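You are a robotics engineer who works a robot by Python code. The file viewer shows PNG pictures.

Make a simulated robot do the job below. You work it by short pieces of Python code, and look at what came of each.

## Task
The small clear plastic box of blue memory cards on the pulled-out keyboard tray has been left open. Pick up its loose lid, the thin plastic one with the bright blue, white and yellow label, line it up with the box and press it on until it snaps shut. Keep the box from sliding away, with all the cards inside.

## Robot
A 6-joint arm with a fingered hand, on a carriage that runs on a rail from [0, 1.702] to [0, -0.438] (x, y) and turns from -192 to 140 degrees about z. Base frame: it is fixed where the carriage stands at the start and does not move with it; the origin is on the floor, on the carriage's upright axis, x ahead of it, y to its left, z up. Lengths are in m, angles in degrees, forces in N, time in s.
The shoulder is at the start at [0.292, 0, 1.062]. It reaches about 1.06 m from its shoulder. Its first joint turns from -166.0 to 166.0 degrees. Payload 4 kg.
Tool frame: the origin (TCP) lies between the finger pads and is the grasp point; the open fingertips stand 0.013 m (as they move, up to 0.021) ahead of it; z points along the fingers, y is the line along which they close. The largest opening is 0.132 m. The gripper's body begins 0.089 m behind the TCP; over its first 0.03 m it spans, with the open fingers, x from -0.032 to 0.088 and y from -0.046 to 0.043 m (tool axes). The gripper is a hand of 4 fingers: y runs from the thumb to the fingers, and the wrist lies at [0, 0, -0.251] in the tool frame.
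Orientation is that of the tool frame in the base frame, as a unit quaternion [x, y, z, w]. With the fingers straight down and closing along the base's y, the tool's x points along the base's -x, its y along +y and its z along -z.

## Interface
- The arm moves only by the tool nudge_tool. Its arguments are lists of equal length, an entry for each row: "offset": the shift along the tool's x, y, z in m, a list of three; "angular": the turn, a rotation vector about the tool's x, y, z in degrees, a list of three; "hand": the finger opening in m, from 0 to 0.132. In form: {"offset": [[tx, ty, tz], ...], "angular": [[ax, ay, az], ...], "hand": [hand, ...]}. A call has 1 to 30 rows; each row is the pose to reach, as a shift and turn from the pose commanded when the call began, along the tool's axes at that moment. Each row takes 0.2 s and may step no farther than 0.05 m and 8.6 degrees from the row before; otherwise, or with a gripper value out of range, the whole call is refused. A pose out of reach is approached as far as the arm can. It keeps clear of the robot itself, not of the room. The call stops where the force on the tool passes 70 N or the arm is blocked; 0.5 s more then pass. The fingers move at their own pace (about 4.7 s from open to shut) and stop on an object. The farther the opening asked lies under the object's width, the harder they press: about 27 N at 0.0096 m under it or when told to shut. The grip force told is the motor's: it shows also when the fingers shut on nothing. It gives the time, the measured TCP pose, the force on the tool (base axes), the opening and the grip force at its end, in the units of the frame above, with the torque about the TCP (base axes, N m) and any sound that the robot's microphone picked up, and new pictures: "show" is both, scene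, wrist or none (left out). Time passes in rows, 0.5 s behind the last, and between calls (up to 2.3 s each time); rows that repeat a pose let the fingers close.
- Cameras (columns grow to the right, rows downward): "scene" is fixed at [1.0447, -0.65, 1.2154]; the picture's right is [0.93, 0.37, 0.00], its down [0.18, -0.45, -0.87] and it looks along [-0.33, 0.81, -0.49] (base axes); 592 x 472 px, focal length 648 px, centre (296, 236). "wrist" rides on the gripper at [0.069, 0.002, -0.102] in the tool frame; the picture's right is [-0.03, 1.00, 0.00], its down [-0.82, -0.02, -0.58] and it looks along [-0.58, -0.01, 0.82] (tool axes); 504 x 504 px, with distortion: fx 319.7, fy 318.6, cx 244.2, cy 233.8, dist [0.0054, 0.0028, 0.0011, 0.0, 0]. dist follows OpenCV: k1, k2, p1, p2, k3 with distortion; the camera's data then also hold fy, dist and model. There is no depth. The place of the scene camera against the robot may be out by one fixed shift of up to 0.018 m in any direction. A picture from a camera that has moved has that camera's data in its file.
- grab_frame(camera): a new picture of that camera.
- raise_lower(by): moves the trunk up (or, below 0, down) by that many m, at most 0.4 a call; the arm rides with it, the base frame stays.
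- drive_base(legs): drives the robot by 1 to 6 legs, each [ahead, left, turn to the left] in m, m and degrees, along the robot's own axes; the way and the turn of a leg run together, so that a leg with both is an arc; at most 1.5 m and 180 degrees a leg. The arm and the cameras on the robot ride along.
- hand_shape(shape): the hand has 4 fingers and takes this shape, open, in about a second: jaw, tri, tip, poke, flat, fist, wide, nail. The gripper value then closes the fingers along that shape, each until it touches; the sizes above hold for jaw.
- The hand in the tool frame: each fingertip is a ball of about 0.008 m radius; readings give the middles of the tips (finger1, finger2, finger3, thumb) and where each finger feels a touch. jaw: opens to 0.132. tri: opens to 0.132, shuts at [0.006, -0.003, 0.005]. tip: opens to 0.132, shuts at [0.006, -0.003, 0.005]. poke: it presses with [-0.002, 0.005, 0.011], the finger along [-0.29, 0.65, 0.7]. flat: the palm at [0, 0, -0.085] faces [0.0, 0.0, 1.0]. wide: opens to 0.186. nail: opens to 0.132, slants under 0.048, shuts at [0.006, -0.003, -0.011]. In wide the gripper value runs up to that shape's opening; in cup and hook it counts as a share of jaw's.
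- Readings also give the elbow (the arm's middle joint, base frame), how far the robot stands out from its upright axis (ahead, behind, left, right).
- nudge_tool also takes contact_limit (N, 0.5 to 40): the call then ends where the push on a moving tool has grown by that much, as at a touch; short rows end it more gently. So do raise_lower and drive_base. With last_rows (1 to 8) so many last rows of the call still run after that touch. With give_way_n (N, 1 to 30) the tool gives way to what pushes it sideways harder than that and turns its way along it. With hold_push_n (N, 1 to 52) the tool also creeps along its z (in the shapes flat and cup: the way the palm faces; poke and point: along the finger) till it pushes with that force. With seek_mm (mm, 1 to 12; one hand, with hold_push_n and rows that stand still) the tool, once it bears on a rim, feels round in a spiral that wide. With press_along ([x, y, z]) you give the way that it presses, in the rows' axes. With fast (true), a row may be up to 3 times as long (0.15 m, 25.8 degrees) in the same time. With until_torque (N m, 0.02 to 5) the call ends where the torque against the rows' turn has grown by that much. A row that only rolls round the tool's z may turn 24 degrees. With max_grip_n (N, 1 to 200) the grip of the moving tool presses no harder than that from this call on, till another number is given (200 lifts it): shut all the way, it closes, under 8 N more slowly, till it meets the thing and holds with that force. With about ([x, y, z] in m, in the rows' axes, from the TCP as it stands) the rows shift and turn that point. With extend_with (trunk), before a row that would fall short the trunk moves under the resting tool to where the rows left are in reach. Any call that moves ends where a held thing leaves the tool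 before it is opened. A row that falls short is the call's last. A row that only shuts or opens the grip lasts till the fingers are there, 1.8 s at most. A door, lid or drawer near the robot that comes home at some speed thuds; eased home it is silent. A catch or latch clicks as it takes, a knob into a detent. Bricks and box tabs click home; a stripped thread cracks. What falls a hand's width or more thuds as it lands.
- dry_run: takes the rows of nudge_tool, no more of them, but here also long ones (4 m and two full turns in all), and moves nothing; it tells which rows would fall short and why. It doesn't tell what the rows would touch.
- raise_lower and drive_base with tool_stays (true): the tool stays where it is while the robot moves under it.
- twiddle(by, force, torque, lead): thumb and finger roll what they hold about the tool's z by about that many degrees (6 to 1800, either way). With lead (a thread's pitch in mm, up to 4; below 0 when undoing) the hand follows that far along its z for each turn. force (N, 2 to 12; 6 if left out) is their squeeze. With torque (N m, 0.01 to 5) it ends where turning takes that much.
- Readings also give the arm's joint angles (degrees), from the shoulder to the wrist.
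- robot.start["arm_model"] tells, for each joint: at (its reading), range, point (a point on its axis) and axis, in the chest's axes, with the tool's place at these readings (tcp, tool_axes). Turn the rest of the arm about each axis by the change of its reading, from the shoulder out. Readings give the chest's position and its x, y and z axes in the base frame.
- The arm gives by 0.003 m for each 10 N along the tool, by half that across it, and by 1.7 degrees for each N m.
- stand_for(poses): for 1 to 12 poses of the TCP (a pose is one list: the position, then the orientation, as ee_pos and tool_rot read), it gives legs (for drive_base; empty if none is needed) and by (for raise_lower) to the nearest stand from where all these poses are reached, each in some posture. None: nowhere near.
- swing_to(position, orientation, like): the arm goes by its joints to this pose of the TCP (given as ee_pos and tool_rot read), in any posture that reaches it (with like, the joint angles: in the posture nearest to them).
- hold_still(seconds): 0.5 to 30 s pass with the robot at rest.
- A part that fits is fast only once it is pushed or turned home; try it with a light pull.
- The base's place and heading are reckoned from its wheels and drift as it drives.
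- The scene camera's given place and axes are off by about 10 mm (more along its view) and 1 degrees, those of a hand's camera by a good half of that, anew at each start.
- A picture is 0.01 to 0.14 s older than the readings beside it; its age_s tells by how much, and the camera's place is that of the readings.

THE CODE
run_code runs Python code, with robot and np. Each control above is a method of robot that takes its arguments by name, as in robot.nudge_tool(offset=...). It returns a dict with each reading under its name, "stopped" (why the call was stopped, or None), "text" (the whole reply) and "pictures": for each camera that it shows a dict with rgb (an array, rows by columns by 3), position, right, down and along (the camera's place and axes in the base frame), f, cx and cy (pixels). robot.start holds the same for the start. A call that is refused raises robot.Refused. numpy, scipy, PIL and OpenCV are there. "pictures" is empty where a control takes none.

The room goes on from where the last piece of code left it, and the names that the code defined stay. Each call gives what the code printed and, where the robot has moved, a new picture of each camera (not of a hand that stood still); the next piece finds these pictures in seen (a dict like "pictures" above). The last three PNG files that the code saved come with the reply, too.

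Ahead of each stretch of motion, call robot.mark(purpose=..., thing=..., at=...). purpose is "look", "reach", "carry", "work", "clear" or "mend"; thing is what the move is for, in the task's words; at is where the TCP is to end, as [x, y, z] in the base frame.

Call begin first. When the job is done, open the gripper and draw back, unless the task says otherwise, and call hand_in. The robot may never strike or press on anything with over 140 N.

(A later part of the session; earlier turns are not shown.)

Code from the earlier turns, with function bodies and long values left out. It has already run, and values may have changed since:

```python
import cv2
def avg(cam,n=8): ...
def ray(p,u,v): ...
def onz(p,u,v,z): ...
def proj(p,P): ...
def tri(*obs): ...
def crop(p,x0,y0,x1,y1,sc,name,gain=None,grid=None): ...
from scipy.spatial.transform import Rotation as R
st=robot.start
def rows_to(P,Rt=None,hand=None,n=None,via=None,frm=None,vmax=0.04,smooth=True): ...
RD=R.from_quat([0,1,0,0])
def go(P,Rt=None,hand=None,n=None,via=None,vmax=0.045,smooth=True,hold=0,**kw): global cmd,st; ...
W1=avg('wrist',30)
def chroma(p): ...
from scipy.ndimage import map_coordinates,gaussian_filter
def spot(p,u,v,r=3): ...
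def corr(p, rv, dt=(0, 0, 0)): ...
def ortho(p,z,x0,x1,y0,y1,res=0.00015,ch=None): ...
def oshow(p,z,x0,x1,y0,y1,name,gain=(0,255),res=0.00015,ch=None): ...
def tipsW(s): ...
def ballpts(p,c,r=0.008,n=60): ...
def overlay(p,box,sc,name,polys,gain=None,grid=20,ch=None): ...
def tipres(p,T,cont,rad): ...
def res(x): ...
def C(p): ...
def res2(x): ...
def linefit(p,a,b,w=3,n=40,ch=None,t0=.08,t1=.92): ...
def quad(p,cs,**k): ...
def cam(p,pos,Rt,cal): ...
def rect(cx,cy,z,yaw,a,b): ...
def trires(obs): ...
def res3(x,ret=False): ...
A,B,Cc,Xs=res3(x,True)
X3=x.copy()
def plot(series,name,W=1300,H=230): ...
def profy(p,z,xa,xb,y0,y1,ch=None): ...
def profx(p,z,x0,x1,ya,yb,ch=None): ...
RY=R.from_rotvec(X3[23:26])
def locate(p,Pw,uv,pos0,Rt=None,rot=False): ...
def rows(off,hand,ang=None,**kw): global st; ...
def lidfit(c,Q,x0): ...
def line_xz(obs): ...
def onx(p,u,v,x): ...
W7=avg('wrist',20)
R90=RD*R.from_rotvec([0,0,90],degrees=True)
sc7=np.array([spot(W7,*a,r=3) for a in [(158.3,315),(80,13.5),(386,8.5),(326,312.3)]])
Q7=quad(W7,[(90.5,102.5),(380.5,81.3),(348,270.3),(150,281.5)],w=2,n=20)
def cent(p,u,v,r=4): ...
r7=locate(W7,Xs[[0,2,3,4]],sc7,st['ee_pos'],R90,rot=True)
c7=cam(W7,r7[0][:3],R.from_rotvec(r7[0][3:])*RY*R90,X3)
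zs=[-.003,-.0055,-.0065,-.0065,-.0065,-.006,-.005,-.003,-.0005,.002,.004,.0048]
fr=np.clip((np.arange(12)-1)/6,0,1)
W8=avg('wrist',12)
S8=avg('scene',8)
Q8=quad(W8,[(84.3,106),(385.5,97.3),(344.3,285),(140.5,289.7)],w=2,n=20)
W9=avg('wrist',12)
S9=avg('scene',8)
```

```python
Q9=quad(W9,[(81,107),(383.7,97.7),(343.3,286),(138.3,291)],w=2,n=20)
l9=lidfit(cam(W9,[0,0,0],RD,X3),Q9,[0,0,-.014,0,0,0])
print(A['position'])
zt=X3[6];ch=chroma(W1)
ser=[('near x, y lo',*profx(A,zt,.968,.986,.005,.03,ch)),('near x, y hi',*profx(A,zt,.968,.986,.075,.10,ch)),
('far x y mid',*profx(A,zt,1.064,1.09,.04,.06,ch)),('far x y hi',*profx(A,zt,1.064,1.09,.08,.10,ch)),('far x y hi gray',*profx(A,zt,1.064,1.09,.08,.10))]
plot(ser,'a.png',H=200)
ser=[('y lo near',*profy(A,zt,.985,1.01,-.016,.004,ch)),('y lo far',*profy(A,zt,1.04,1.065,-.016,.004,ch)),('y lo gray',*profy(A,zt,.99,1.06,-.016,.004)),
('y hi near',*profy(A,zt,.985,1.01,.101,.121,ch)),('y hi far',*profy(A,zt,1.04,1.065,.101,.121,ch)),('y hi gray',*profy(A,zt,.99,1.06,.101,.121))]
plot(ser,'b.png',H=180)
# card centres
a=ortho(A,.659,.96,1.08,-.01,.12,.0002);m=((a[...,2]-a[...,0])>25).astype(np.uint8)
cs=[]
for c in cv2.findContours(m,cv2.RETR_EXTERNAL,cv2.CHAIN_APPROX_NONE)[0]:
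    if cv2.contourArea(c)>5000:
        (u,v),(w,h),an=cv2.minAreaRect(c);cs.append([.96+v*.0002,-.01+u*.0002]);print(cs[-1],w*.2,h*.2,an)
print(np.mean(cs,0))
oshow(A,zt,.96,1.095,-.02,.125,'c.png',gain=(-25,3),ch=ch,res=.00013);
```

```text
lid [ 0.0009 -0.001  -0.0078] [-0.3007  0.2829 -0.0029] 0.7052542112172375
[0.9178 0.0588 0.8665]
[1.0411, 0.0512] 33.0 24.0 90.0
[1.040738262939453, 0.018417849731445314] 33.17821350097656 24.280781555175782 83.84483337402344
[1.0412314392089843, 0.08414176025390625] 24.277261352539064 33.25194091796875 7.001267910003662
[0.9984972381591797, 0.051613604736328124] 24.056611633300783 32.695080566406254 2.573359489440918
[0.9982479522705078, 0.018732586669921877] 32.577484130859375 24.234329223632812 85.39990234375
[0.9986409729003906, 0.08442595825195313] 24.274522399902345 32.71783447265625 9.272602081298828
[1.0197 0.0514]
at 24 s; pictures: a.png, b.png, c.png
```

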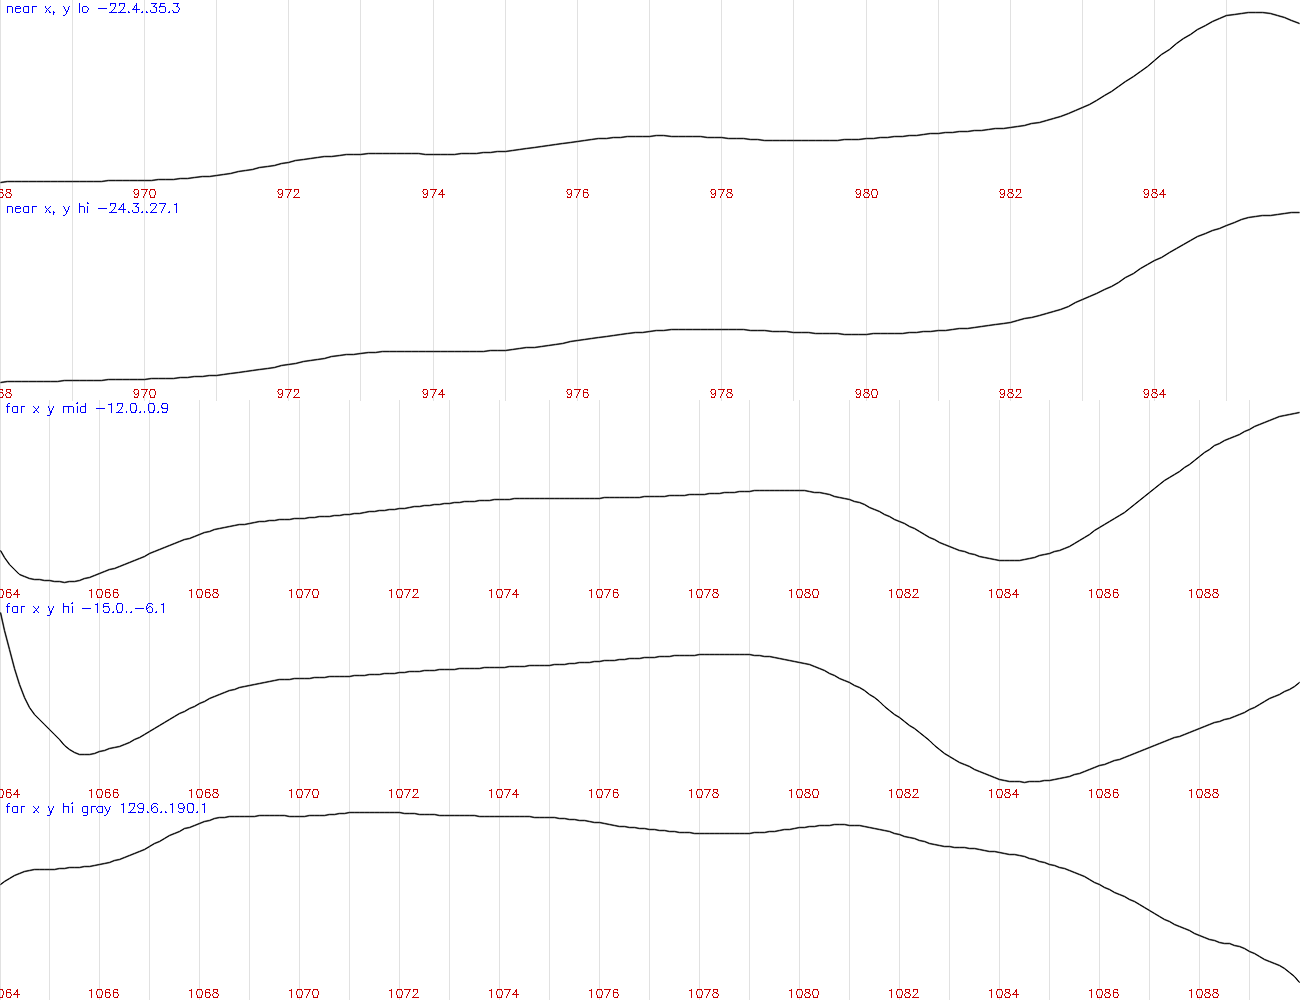

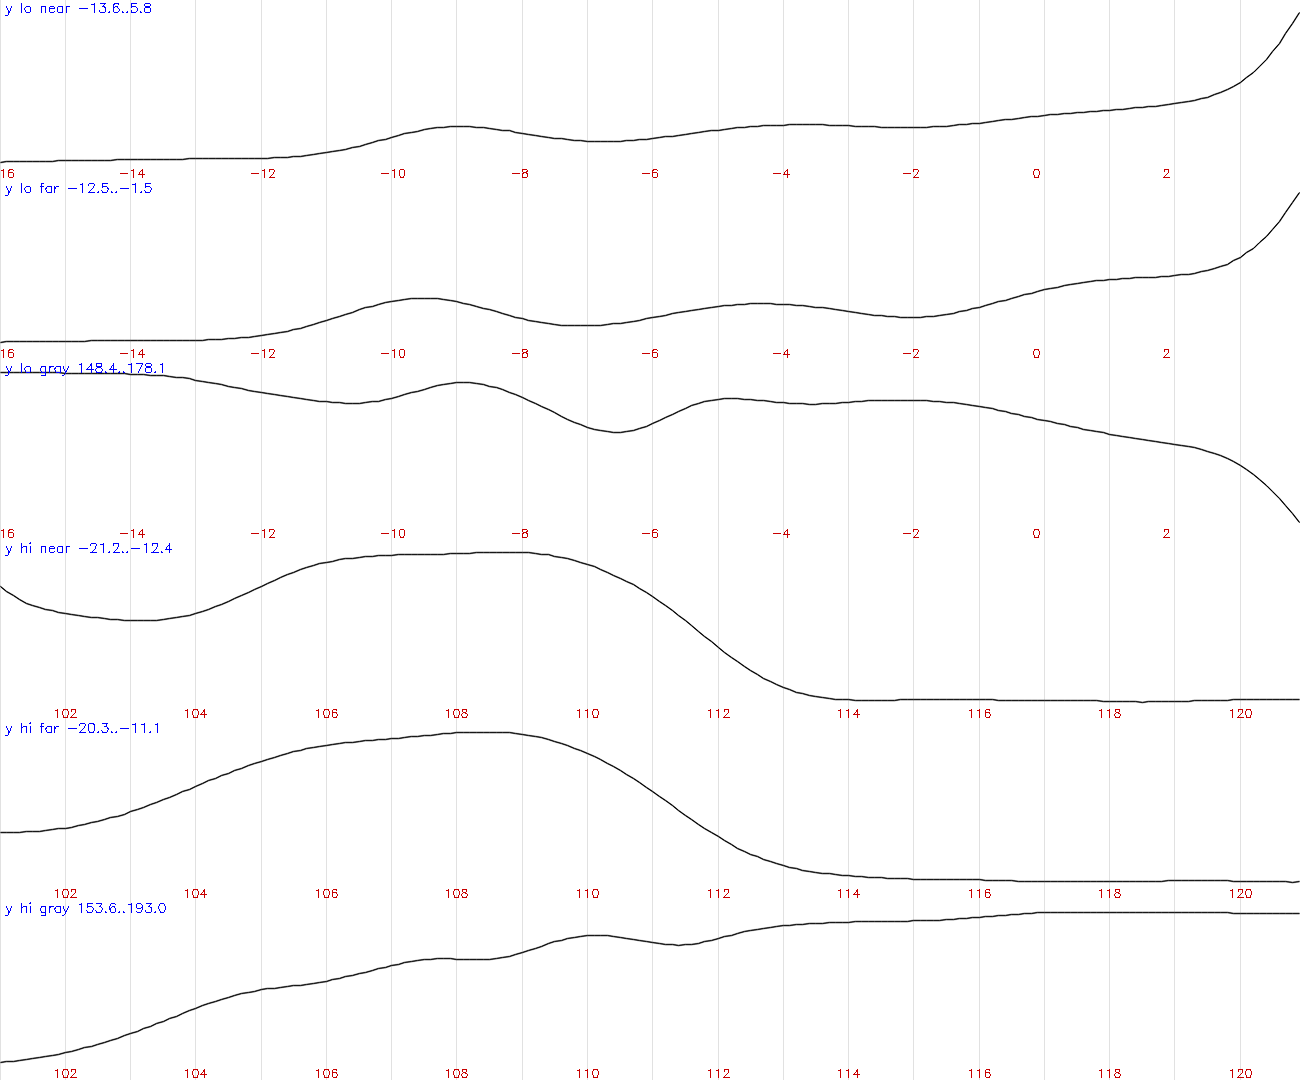

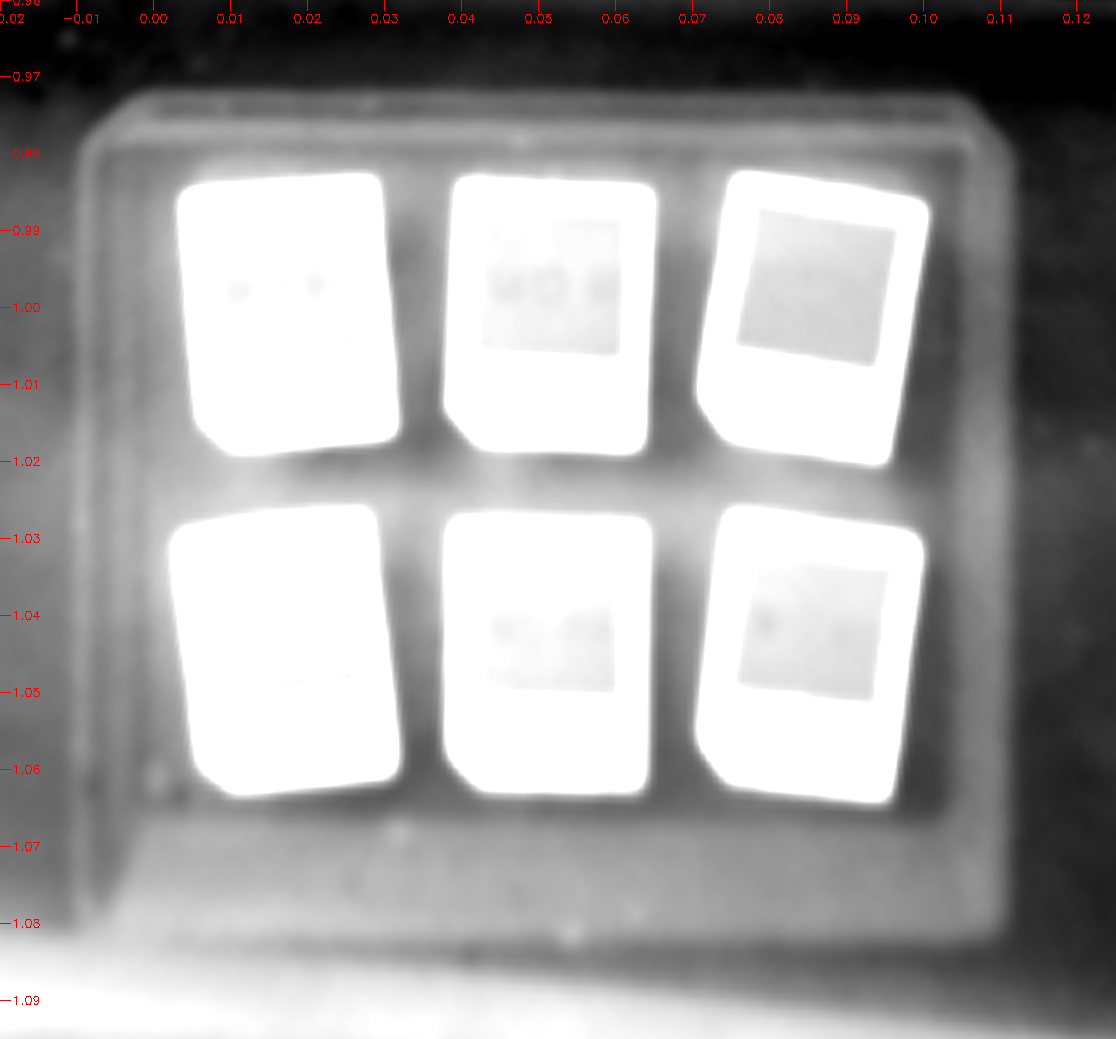

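```python
robot.mark(purpose="carry",thing="loose lid",at=[1.019,0.0523,0.690])
p0=np.array([1.0184,0.2237,0.6886]);R0c=RD*R.from_rotvec([0,0,87.9],degrees=True)
p1=np.array([1.019,0.0523,0.690])
ss=lambda t:(lambda u:u*u*(3-2*u))(np.clip(t,0,1))
N=22;off=[];ang=[]
for i in range(1,N+1):
    t=i/N;f=ss((t-.08)/.84)
    p=p0+(p1-p0)*f;bump=ss(t/.2)*(1-ss((t-.75)/.25))
    p[2]+=0.018*bump;p[0]-=0.012*ss((t-.1)/.25)*(1-ss((t-.55)/.4))
    off.append(R0c.inv().apply(p-p0));ang.append([0,0,float(-87.65*ss((t-.12)/.78))])
print(np.abs(np.diff(np.array(ang)[:,2])).max())
rows(off,0.098,ang=ang)
W10=avg('wrist',20);S10=avg('scene',8)
crop(S10,420,270,560,410,7,'b.png',grid=10)
crop(W10,0,20,504,350,3,'a.png',grid=20)
```

```text
7.6448807001034496
clock: 29.0
ee_pos: [1.019, 0.0524, 0.6899]
tool_rot: [0.003, 1.0, -0.001, -0.001]
ft_force: [0.0, -0.4, -1.1]
ft_torque: [0.06, -0.01, -0.02]
width: 0.1007
grasp_force: 8.3
shape: jaw
fingertips: [[0.018, 0.0559, 0.0056], [-0.0175, 0.0562, 0.0049], [-0.0186, -0.0576, 0.0061], [0.0182, -0.0574, 0.0062]]
touch: [[0.0148, 0.0597, 0.0137], [-0.0221, 0.0598, 0.0135], [-0.0178, -0.0523, 0.0068], [0.0177, -0.0534, 0.0071]]
joint angles: [-4.1, 72.1, 0.0, 58.3, -0.1, 49.7, -85.5]
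elbow: [0.7044, 0.0311, 1.1531]
joints allow a turn about the tool's z of: [250.0, -80.0]
trunk travel left (down, up): [-0.377, 0.251]
robot x, y, heading: [0.002, -0.0028, 0.1]
stands out: [1.07, 0.3, 1.932, 0.668]
chest position: [0.2922, -0.0008, 1.0615]
chest axes: [[1.0, 0.0, 0.0], [0.0, 1.0, 0.0], [0.0, 0.0, 1.0]]
at 29 s; pictures: scene, wrist, b.png, a.png
```

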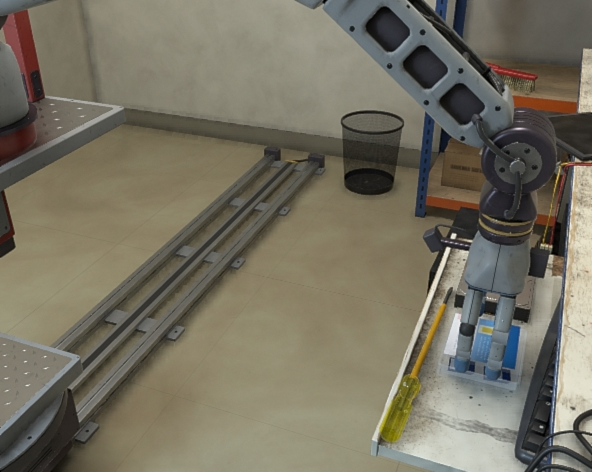

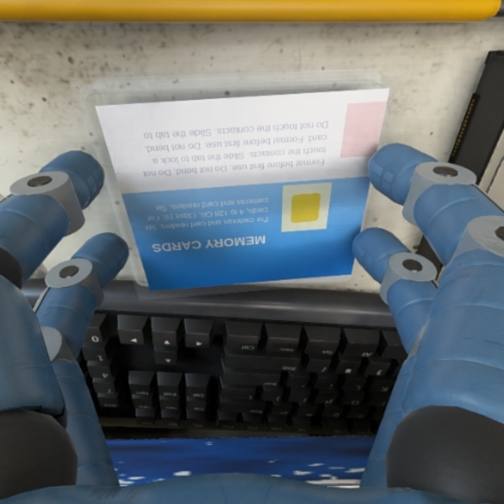

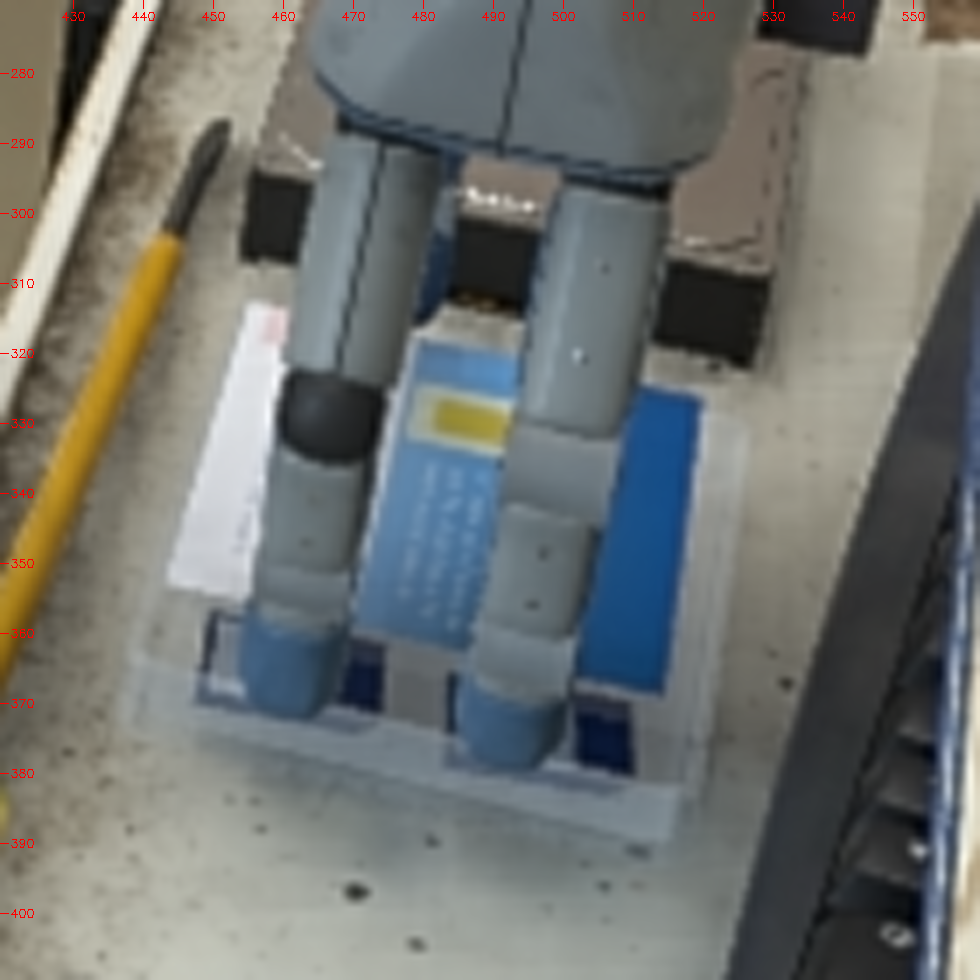

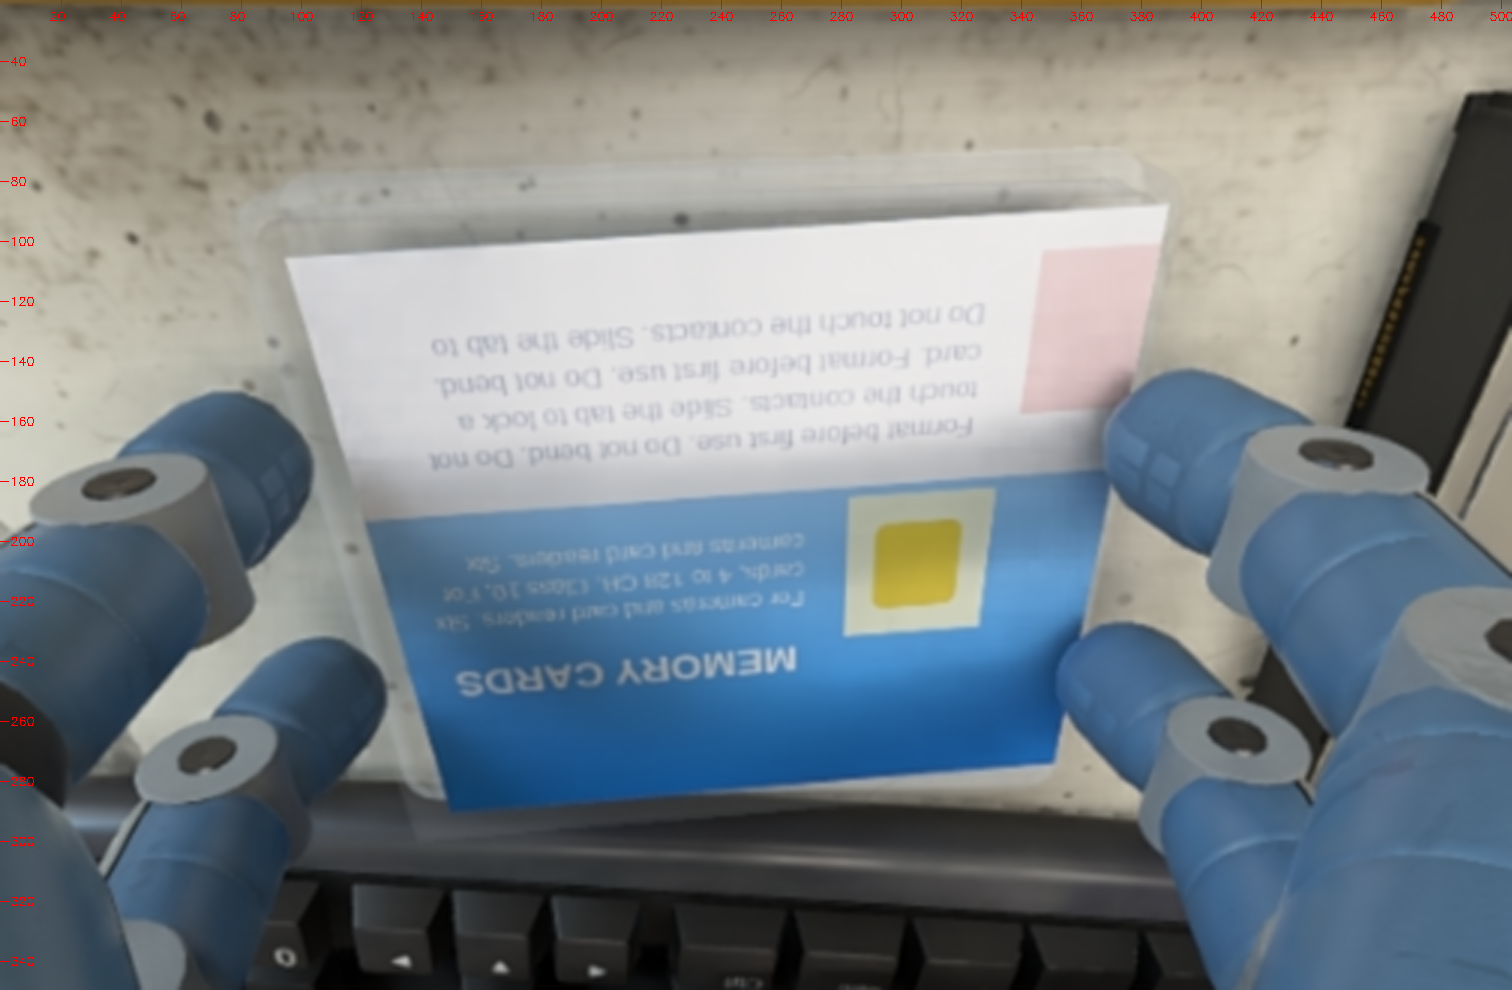

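```python
Q10=quad(W10,[(94.7,105.7),(389.3,87.7),(351,273.7),(149.7,290)],w=2,n=20)
l10=lidfit(cam(W10,[0,0,0],RD,X3),Q10,[0,0,-.014,0,0,0])
# tray landmarks
lm=[((229.6,120.2),(226.7,92.7)),((288,106.2),(322.5,68)),((358.3,145.2),(431,133)),((143.2,144.3),(90.7,133.7)),((155.4,189),(116.7,202.3)),((295.4,115.3),(334,84.5)),((322.7,242.4),(362,275.5))]
LM=np.array([onz(A,*spot(W1,*a,r=2),zt) for a,b in lm]);uv=np.array([spot(W10,*b,r=3) for a,b in lm])
r10=locate(W10,LM,uv,st['ee_pos'],RD,rot=True);print(r10,np.degrees(r10[0][3:]))
c10=cam(W10,r10[0][:3],R.from_rotvec(r10[0][3:])*RY*RD,X3)
lw=lidfit(c10,Q10,[1.02,.05,.68,0,0,0])
BOXT=rect(1.0198,.0512,.6702,np.radians(-.4),.098,.112);BOXB=BOXT-[0,0,.0177]
def lidouter(x):return R.from_rotvec([x[3],x[4],0]).apply(R.from_rotvec([0,0,x[5]]).apply(rect(0,0,0,0,.098,.112)))+x[:3]
overlay(c10,(60,50,420,320),4,'a.png',[(proj(c10,BOXT),(255,0,0)),(proj(c10,BOXB),(255,128,0)),(proj(c10,lidouter(lw)),(0,160,0))])
print(np.abs(seen['wrist']['rgb'].astype(float)-W10['f32']).mean())
```

```text
lid [-0.      0.004  -0.0114] [-4.5925 -0.0331  0.8727] 0.18309495086569427
(array([ 1.0175,  0.0515,  0.6892, -0.0009,  0.0002, -0.0063]), np.float64(0.4750997622977593)) [-0.0537  0.0092 -0.3584]
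lid [1.0176 0.0555 0.6778] [-4.5975 -0.1582  0.3339] 0.18309495221637917
0.9013573948097758
at 29 s; pictures: a.png
```

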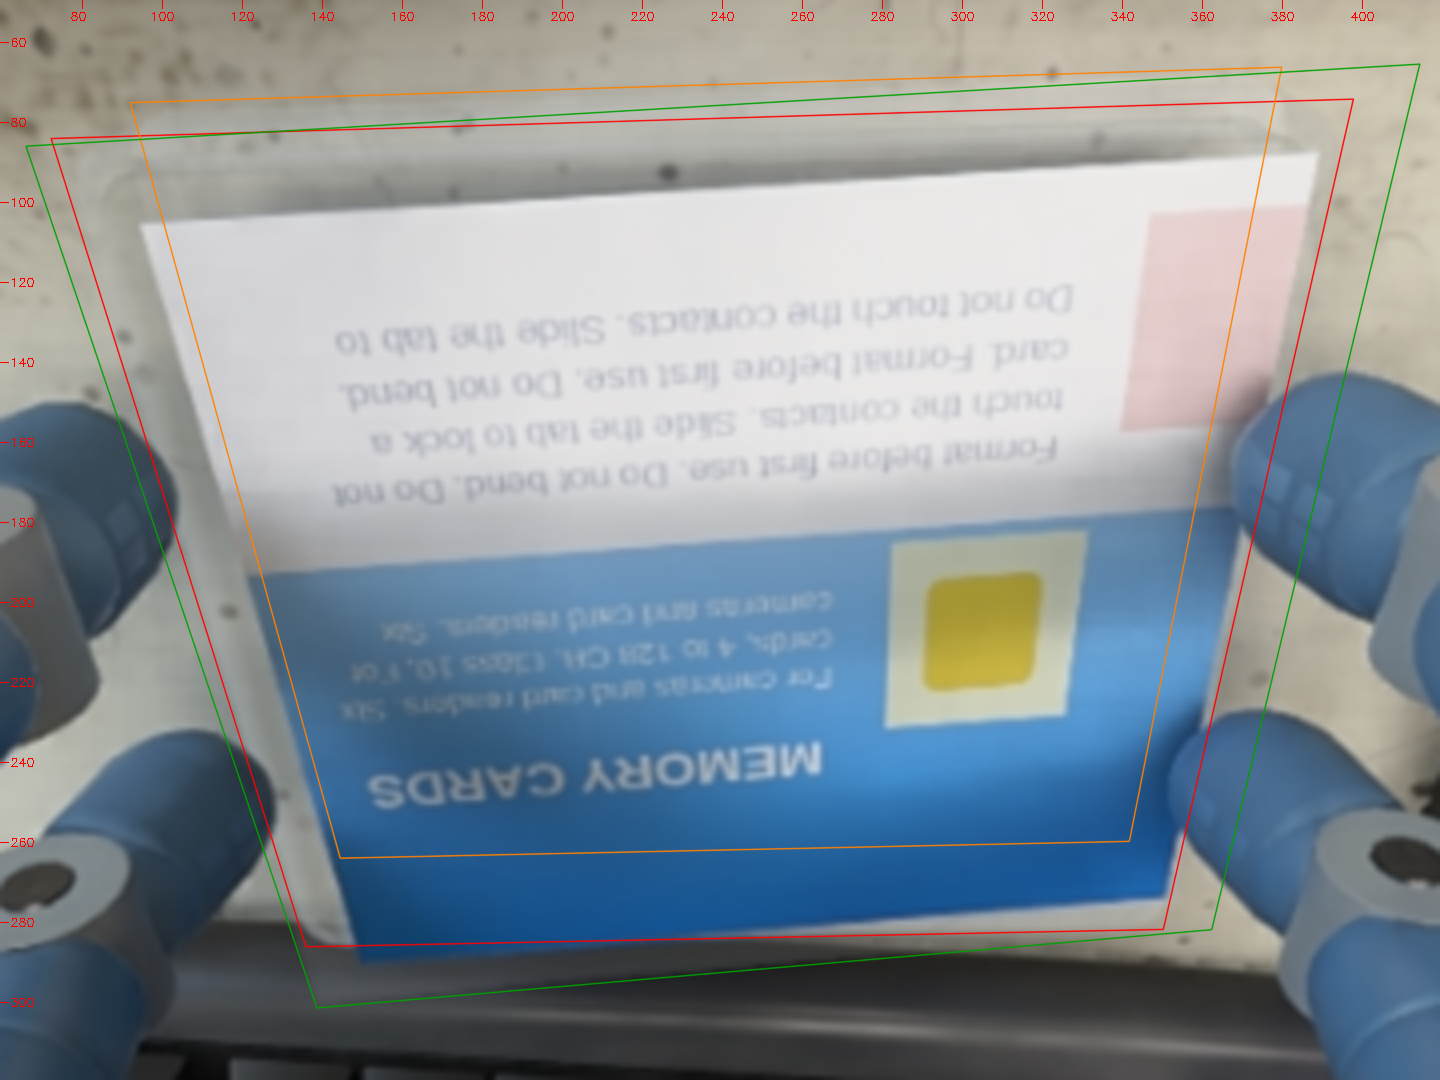

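```python
robot.mark(purpose="carry",thing="loose lid",at=[1.021,0.047,0.687])
fr=ss(np.arange(1,6)/5)
rows([[-.0020*f,-.0043*f,.0025*f] for f in fr],0.098,ang=[[float(-4.5*f),0,float(.7*f)] for f in fr],about=[0,.004,.0114])
W11=avg('wrist',16);S11=avg('scene',8)
def track(W,pos,Rt,lid0,w=4):
    c=cam(W,pos,RY*Rt,X3);u0=proj(c,LM);g=gaussian_filter(W['f32'].mean(2),1.2);g=g-gaussian_filter(g,4)
    best=min(((map_coordinates(g,[u0[:,1]+dv,u0[:,0]+du],order=1).clip(-8,8).sum(),du,dv) for du in range(-9,10) for dv in range(-9,10)))
    uv=np.array([spot(W,u+best[1],v+best[2],r=3) for u,v in u0]);ok=np.linalg.norm(uv-u0-best[1:],axis=1)<3
    r=locate(W,LM[ok],uv[ok],pos,Rt,rot=True);print('tcp',ok,r[0][:3],np.degrees(r[0][3:]),r[1])
    c=cam(W,r[0][:3],R.from_rotvec(r[0][3:])*RY*Rt,X3)
    x=np.array(lid0,float);P=R.from_rotvec([x[3],x[4],0]).apply(R.from_rotvec([0,0,x[5]]).apply(rect(0,0,0,0,X3[12],X3[13])))+x[:3]
    Q=quad(W,quad(W,proj(c,P),w=w,n=16),w=1.5,n=20);return c,lidfit(c,Q,x),Q
c11,l11,Q11=track(W11,np.array(st['ee_pos'])-[.001,.001,.0007],R.from_quat(st['tool_rot']),[1.0196,.0512,.6753,0,0,-.007])
overlay(c11,(50,40,440,320),4,'a.png',[(proj(c11,BOXT),(255,0,0)),(proj(c11,lidouter(l11)),(0,160,0)),(Q11,(255,255,0))])
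crop(S11,420,270,560,410,7,'b.png',grid=10)
```

```text
clock: 30.2
ee_pos: [1.0211, 0.0464, 0.687]
tool_rot: [0.008, 0.999, 0.038, 0.0]
ft_force: [0.3, -0.1, -0.1]
ft_torque: [0.02, -0.01, 0.05]
width: 0.1007
grasp_force: 8.3
shape: jaw
fingertips: [[0.018, 0.0559, 0.0056], [-0.0175, 0.0562, 0.0049], [-0.0186, -0.0576, 0.0061], [0.0182, -0.0574, 0.0062]]
touch: [[0.015, 0.0584, 0.0137], [-0.0218, 0.0598, 0.0133], [-0.0176, -0.0523, 0.0072], [0.0179, -0.0528, 0.0067]]
joint angles: [-2.1, 72.5, 0.0, 58.1, 5.7, 49.4, -90.7]
elbow: [0.7084, 0.0157, 1.152]
joints allow a turn about the tool's z of: [260.0, -80.0]
trunk travel left (down, up): [-0.377, 0.251]
robot x, y, heading: [0.002, -0.0028, 0.1]
stands out: [1.07, 0.3, 1.932, 0.668]
chest position: [0.2922, -0.0008, 1.0615]
chest axes: [[1.0, 0.0, 0.0], [0.0, 1.0, 0.0], [0.0, 0.0, 1.0]]
tcp [ True  True  True  True  True  True False] [1.0194 0.0459 0.6863] [ 0.021  -0.1465 -0.0082] 0.49261572357032435
lid [1.0197 0.051  0.6753] [-1.0608 -0.4398 -0.4153] 0.654319086942337
at 30 s; pictures: scene, wrist, a.png, b.png
```

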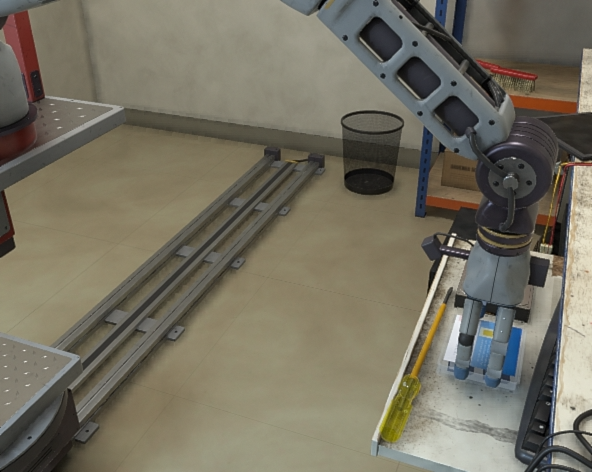

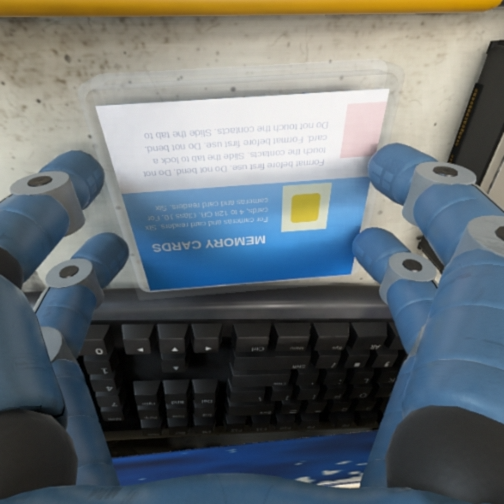

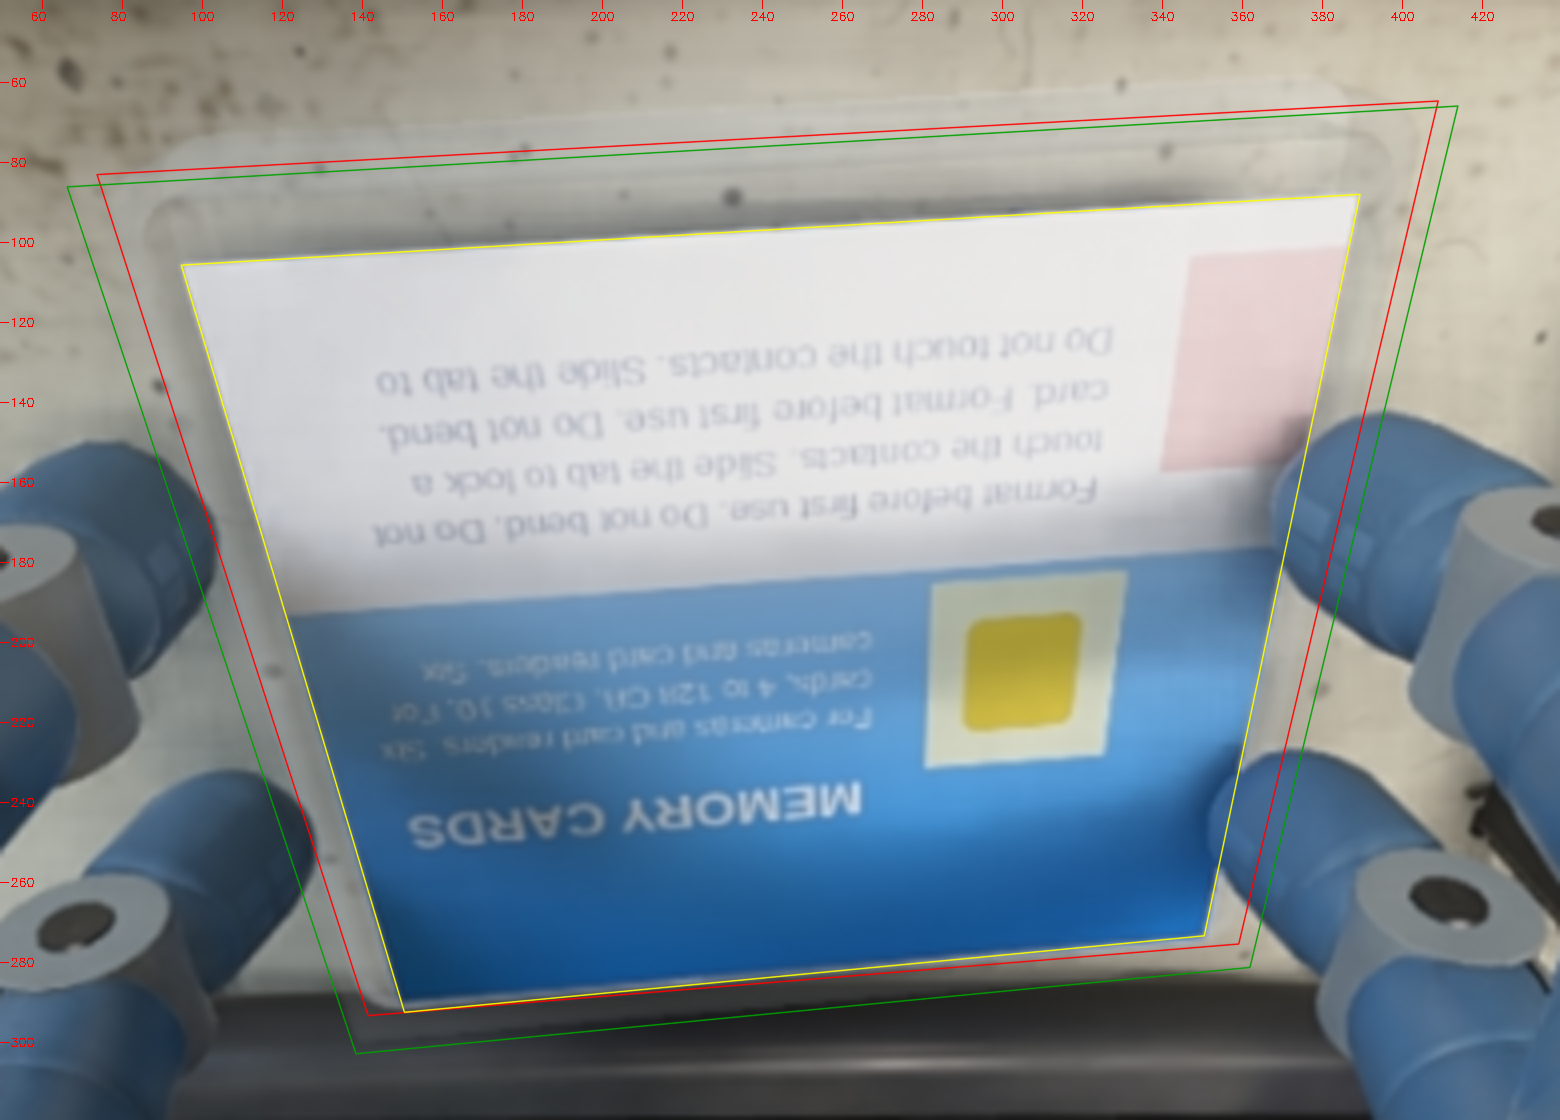

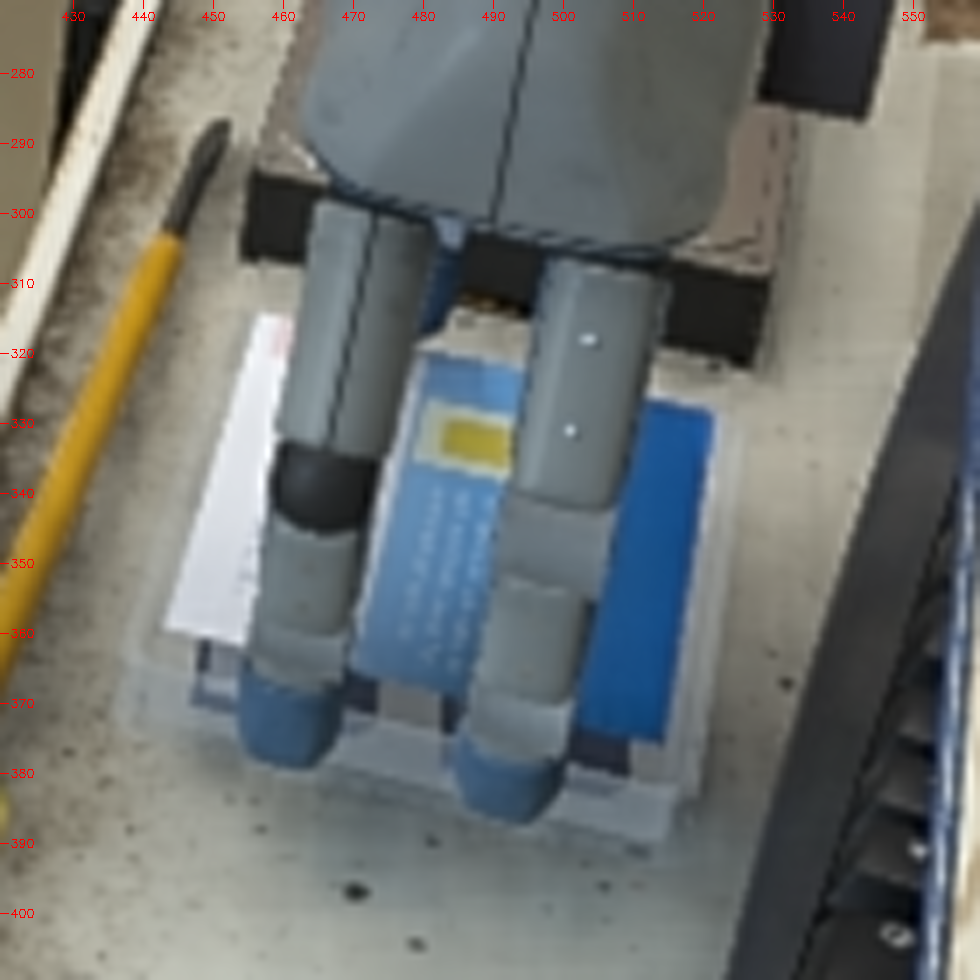

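```python
robot.mark(purpose="carry",thing="loose lid",at=[1.021,0.0465,0.683])
Rn=R.from_quat(st['tool_rot'])
rows([Rn.inv().apply([0,0.0002,-d]) for d in np.arange(1,9)*.00075],0.098,contact_limit=3.5)
W12=avg('wrist',16);S12=avg('scene',8)
c12,l12,Q12=track(W12,np.array(st['ee_pos'])-[.001,.001,.0007],R.from_quat(st['tool_rot']),[1.0196,.0512,.672,0,0,-.007])
overlay(c12,(50,40,440,320),4,'a.png',[(proj(c12,BOXT),(255,0,0)),(proj(c12,lidouter(l12)),(0,160,0)),(Q12,(255,255,0))])
crop(S12,420,270,560,410,7,'b.png',grid=10)
oshow(c12,.671,.96,1.08,-.015,.12,'c.png',gain=(90,220),res=.00013);
```

```text
clock: 31.7
ee_pos: [1.0204, 0.0464, 0.6859]
tool_rot: [0.008, 0.999, 0.037, 0.0]
ft_force: [-0.2, 0.2, 0.2]
ft_torque: [-0.07, 0.02, -0.02]
width: 0.1007
grasp_force: 8.3
shape: jaw
fingertips: [[0.018, 0.0559, 0.0056], [-0.0175, 0.0562, 0.0049], [-0.0186, -0.0576, 0.0061], [0.0182, -0.0574, 0.0062]]
touch: [[0.0155, 0.0588, 0.0137], [-0.0218, 0.0608, 0.0142], [-0.0181, -0.0522, 0.0067], [0.0182, -0.0523, 0.0068]]
joint angles: [-2.2, 72.6, 0.0, 57.8, 5.7, 49.5, -90.7]
elbow: [0.708, 0.0171, 1.1484]
joints allow a turn about the tool's z of: [260.0, -80.0]
trunk travel left (down, up): [-0.377, 0.251]
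robot x, y, heading: [0.002, -0.0028, 0.1]
stands out: [1.07, 0.3, 1.932, 0.668]
chest position: [0.2922, -0.0008, 1.0615]
chest axes: [[1.0, 0.0, 0.0], [0.0, 1.0, 0.0], [0.0, 0.0, 1.0]]
stopped in row 5: the force on the tool changed by as much as was asked; the commanded pose now lies on the row's line, as far along as the tool got
tcp [ True  True  True  True  True  True False] [1.0197 0.0461 0.685 ] [ 0.081  -0.049  -0.0381] 0.4959706027825064
lid [1.0199 0.0508 0.6738] [-0.      0.0645 -0.2885] 0.007651932223467384
at 32 s; pictures: scene, wrist, a.png, b.png, c.png
```

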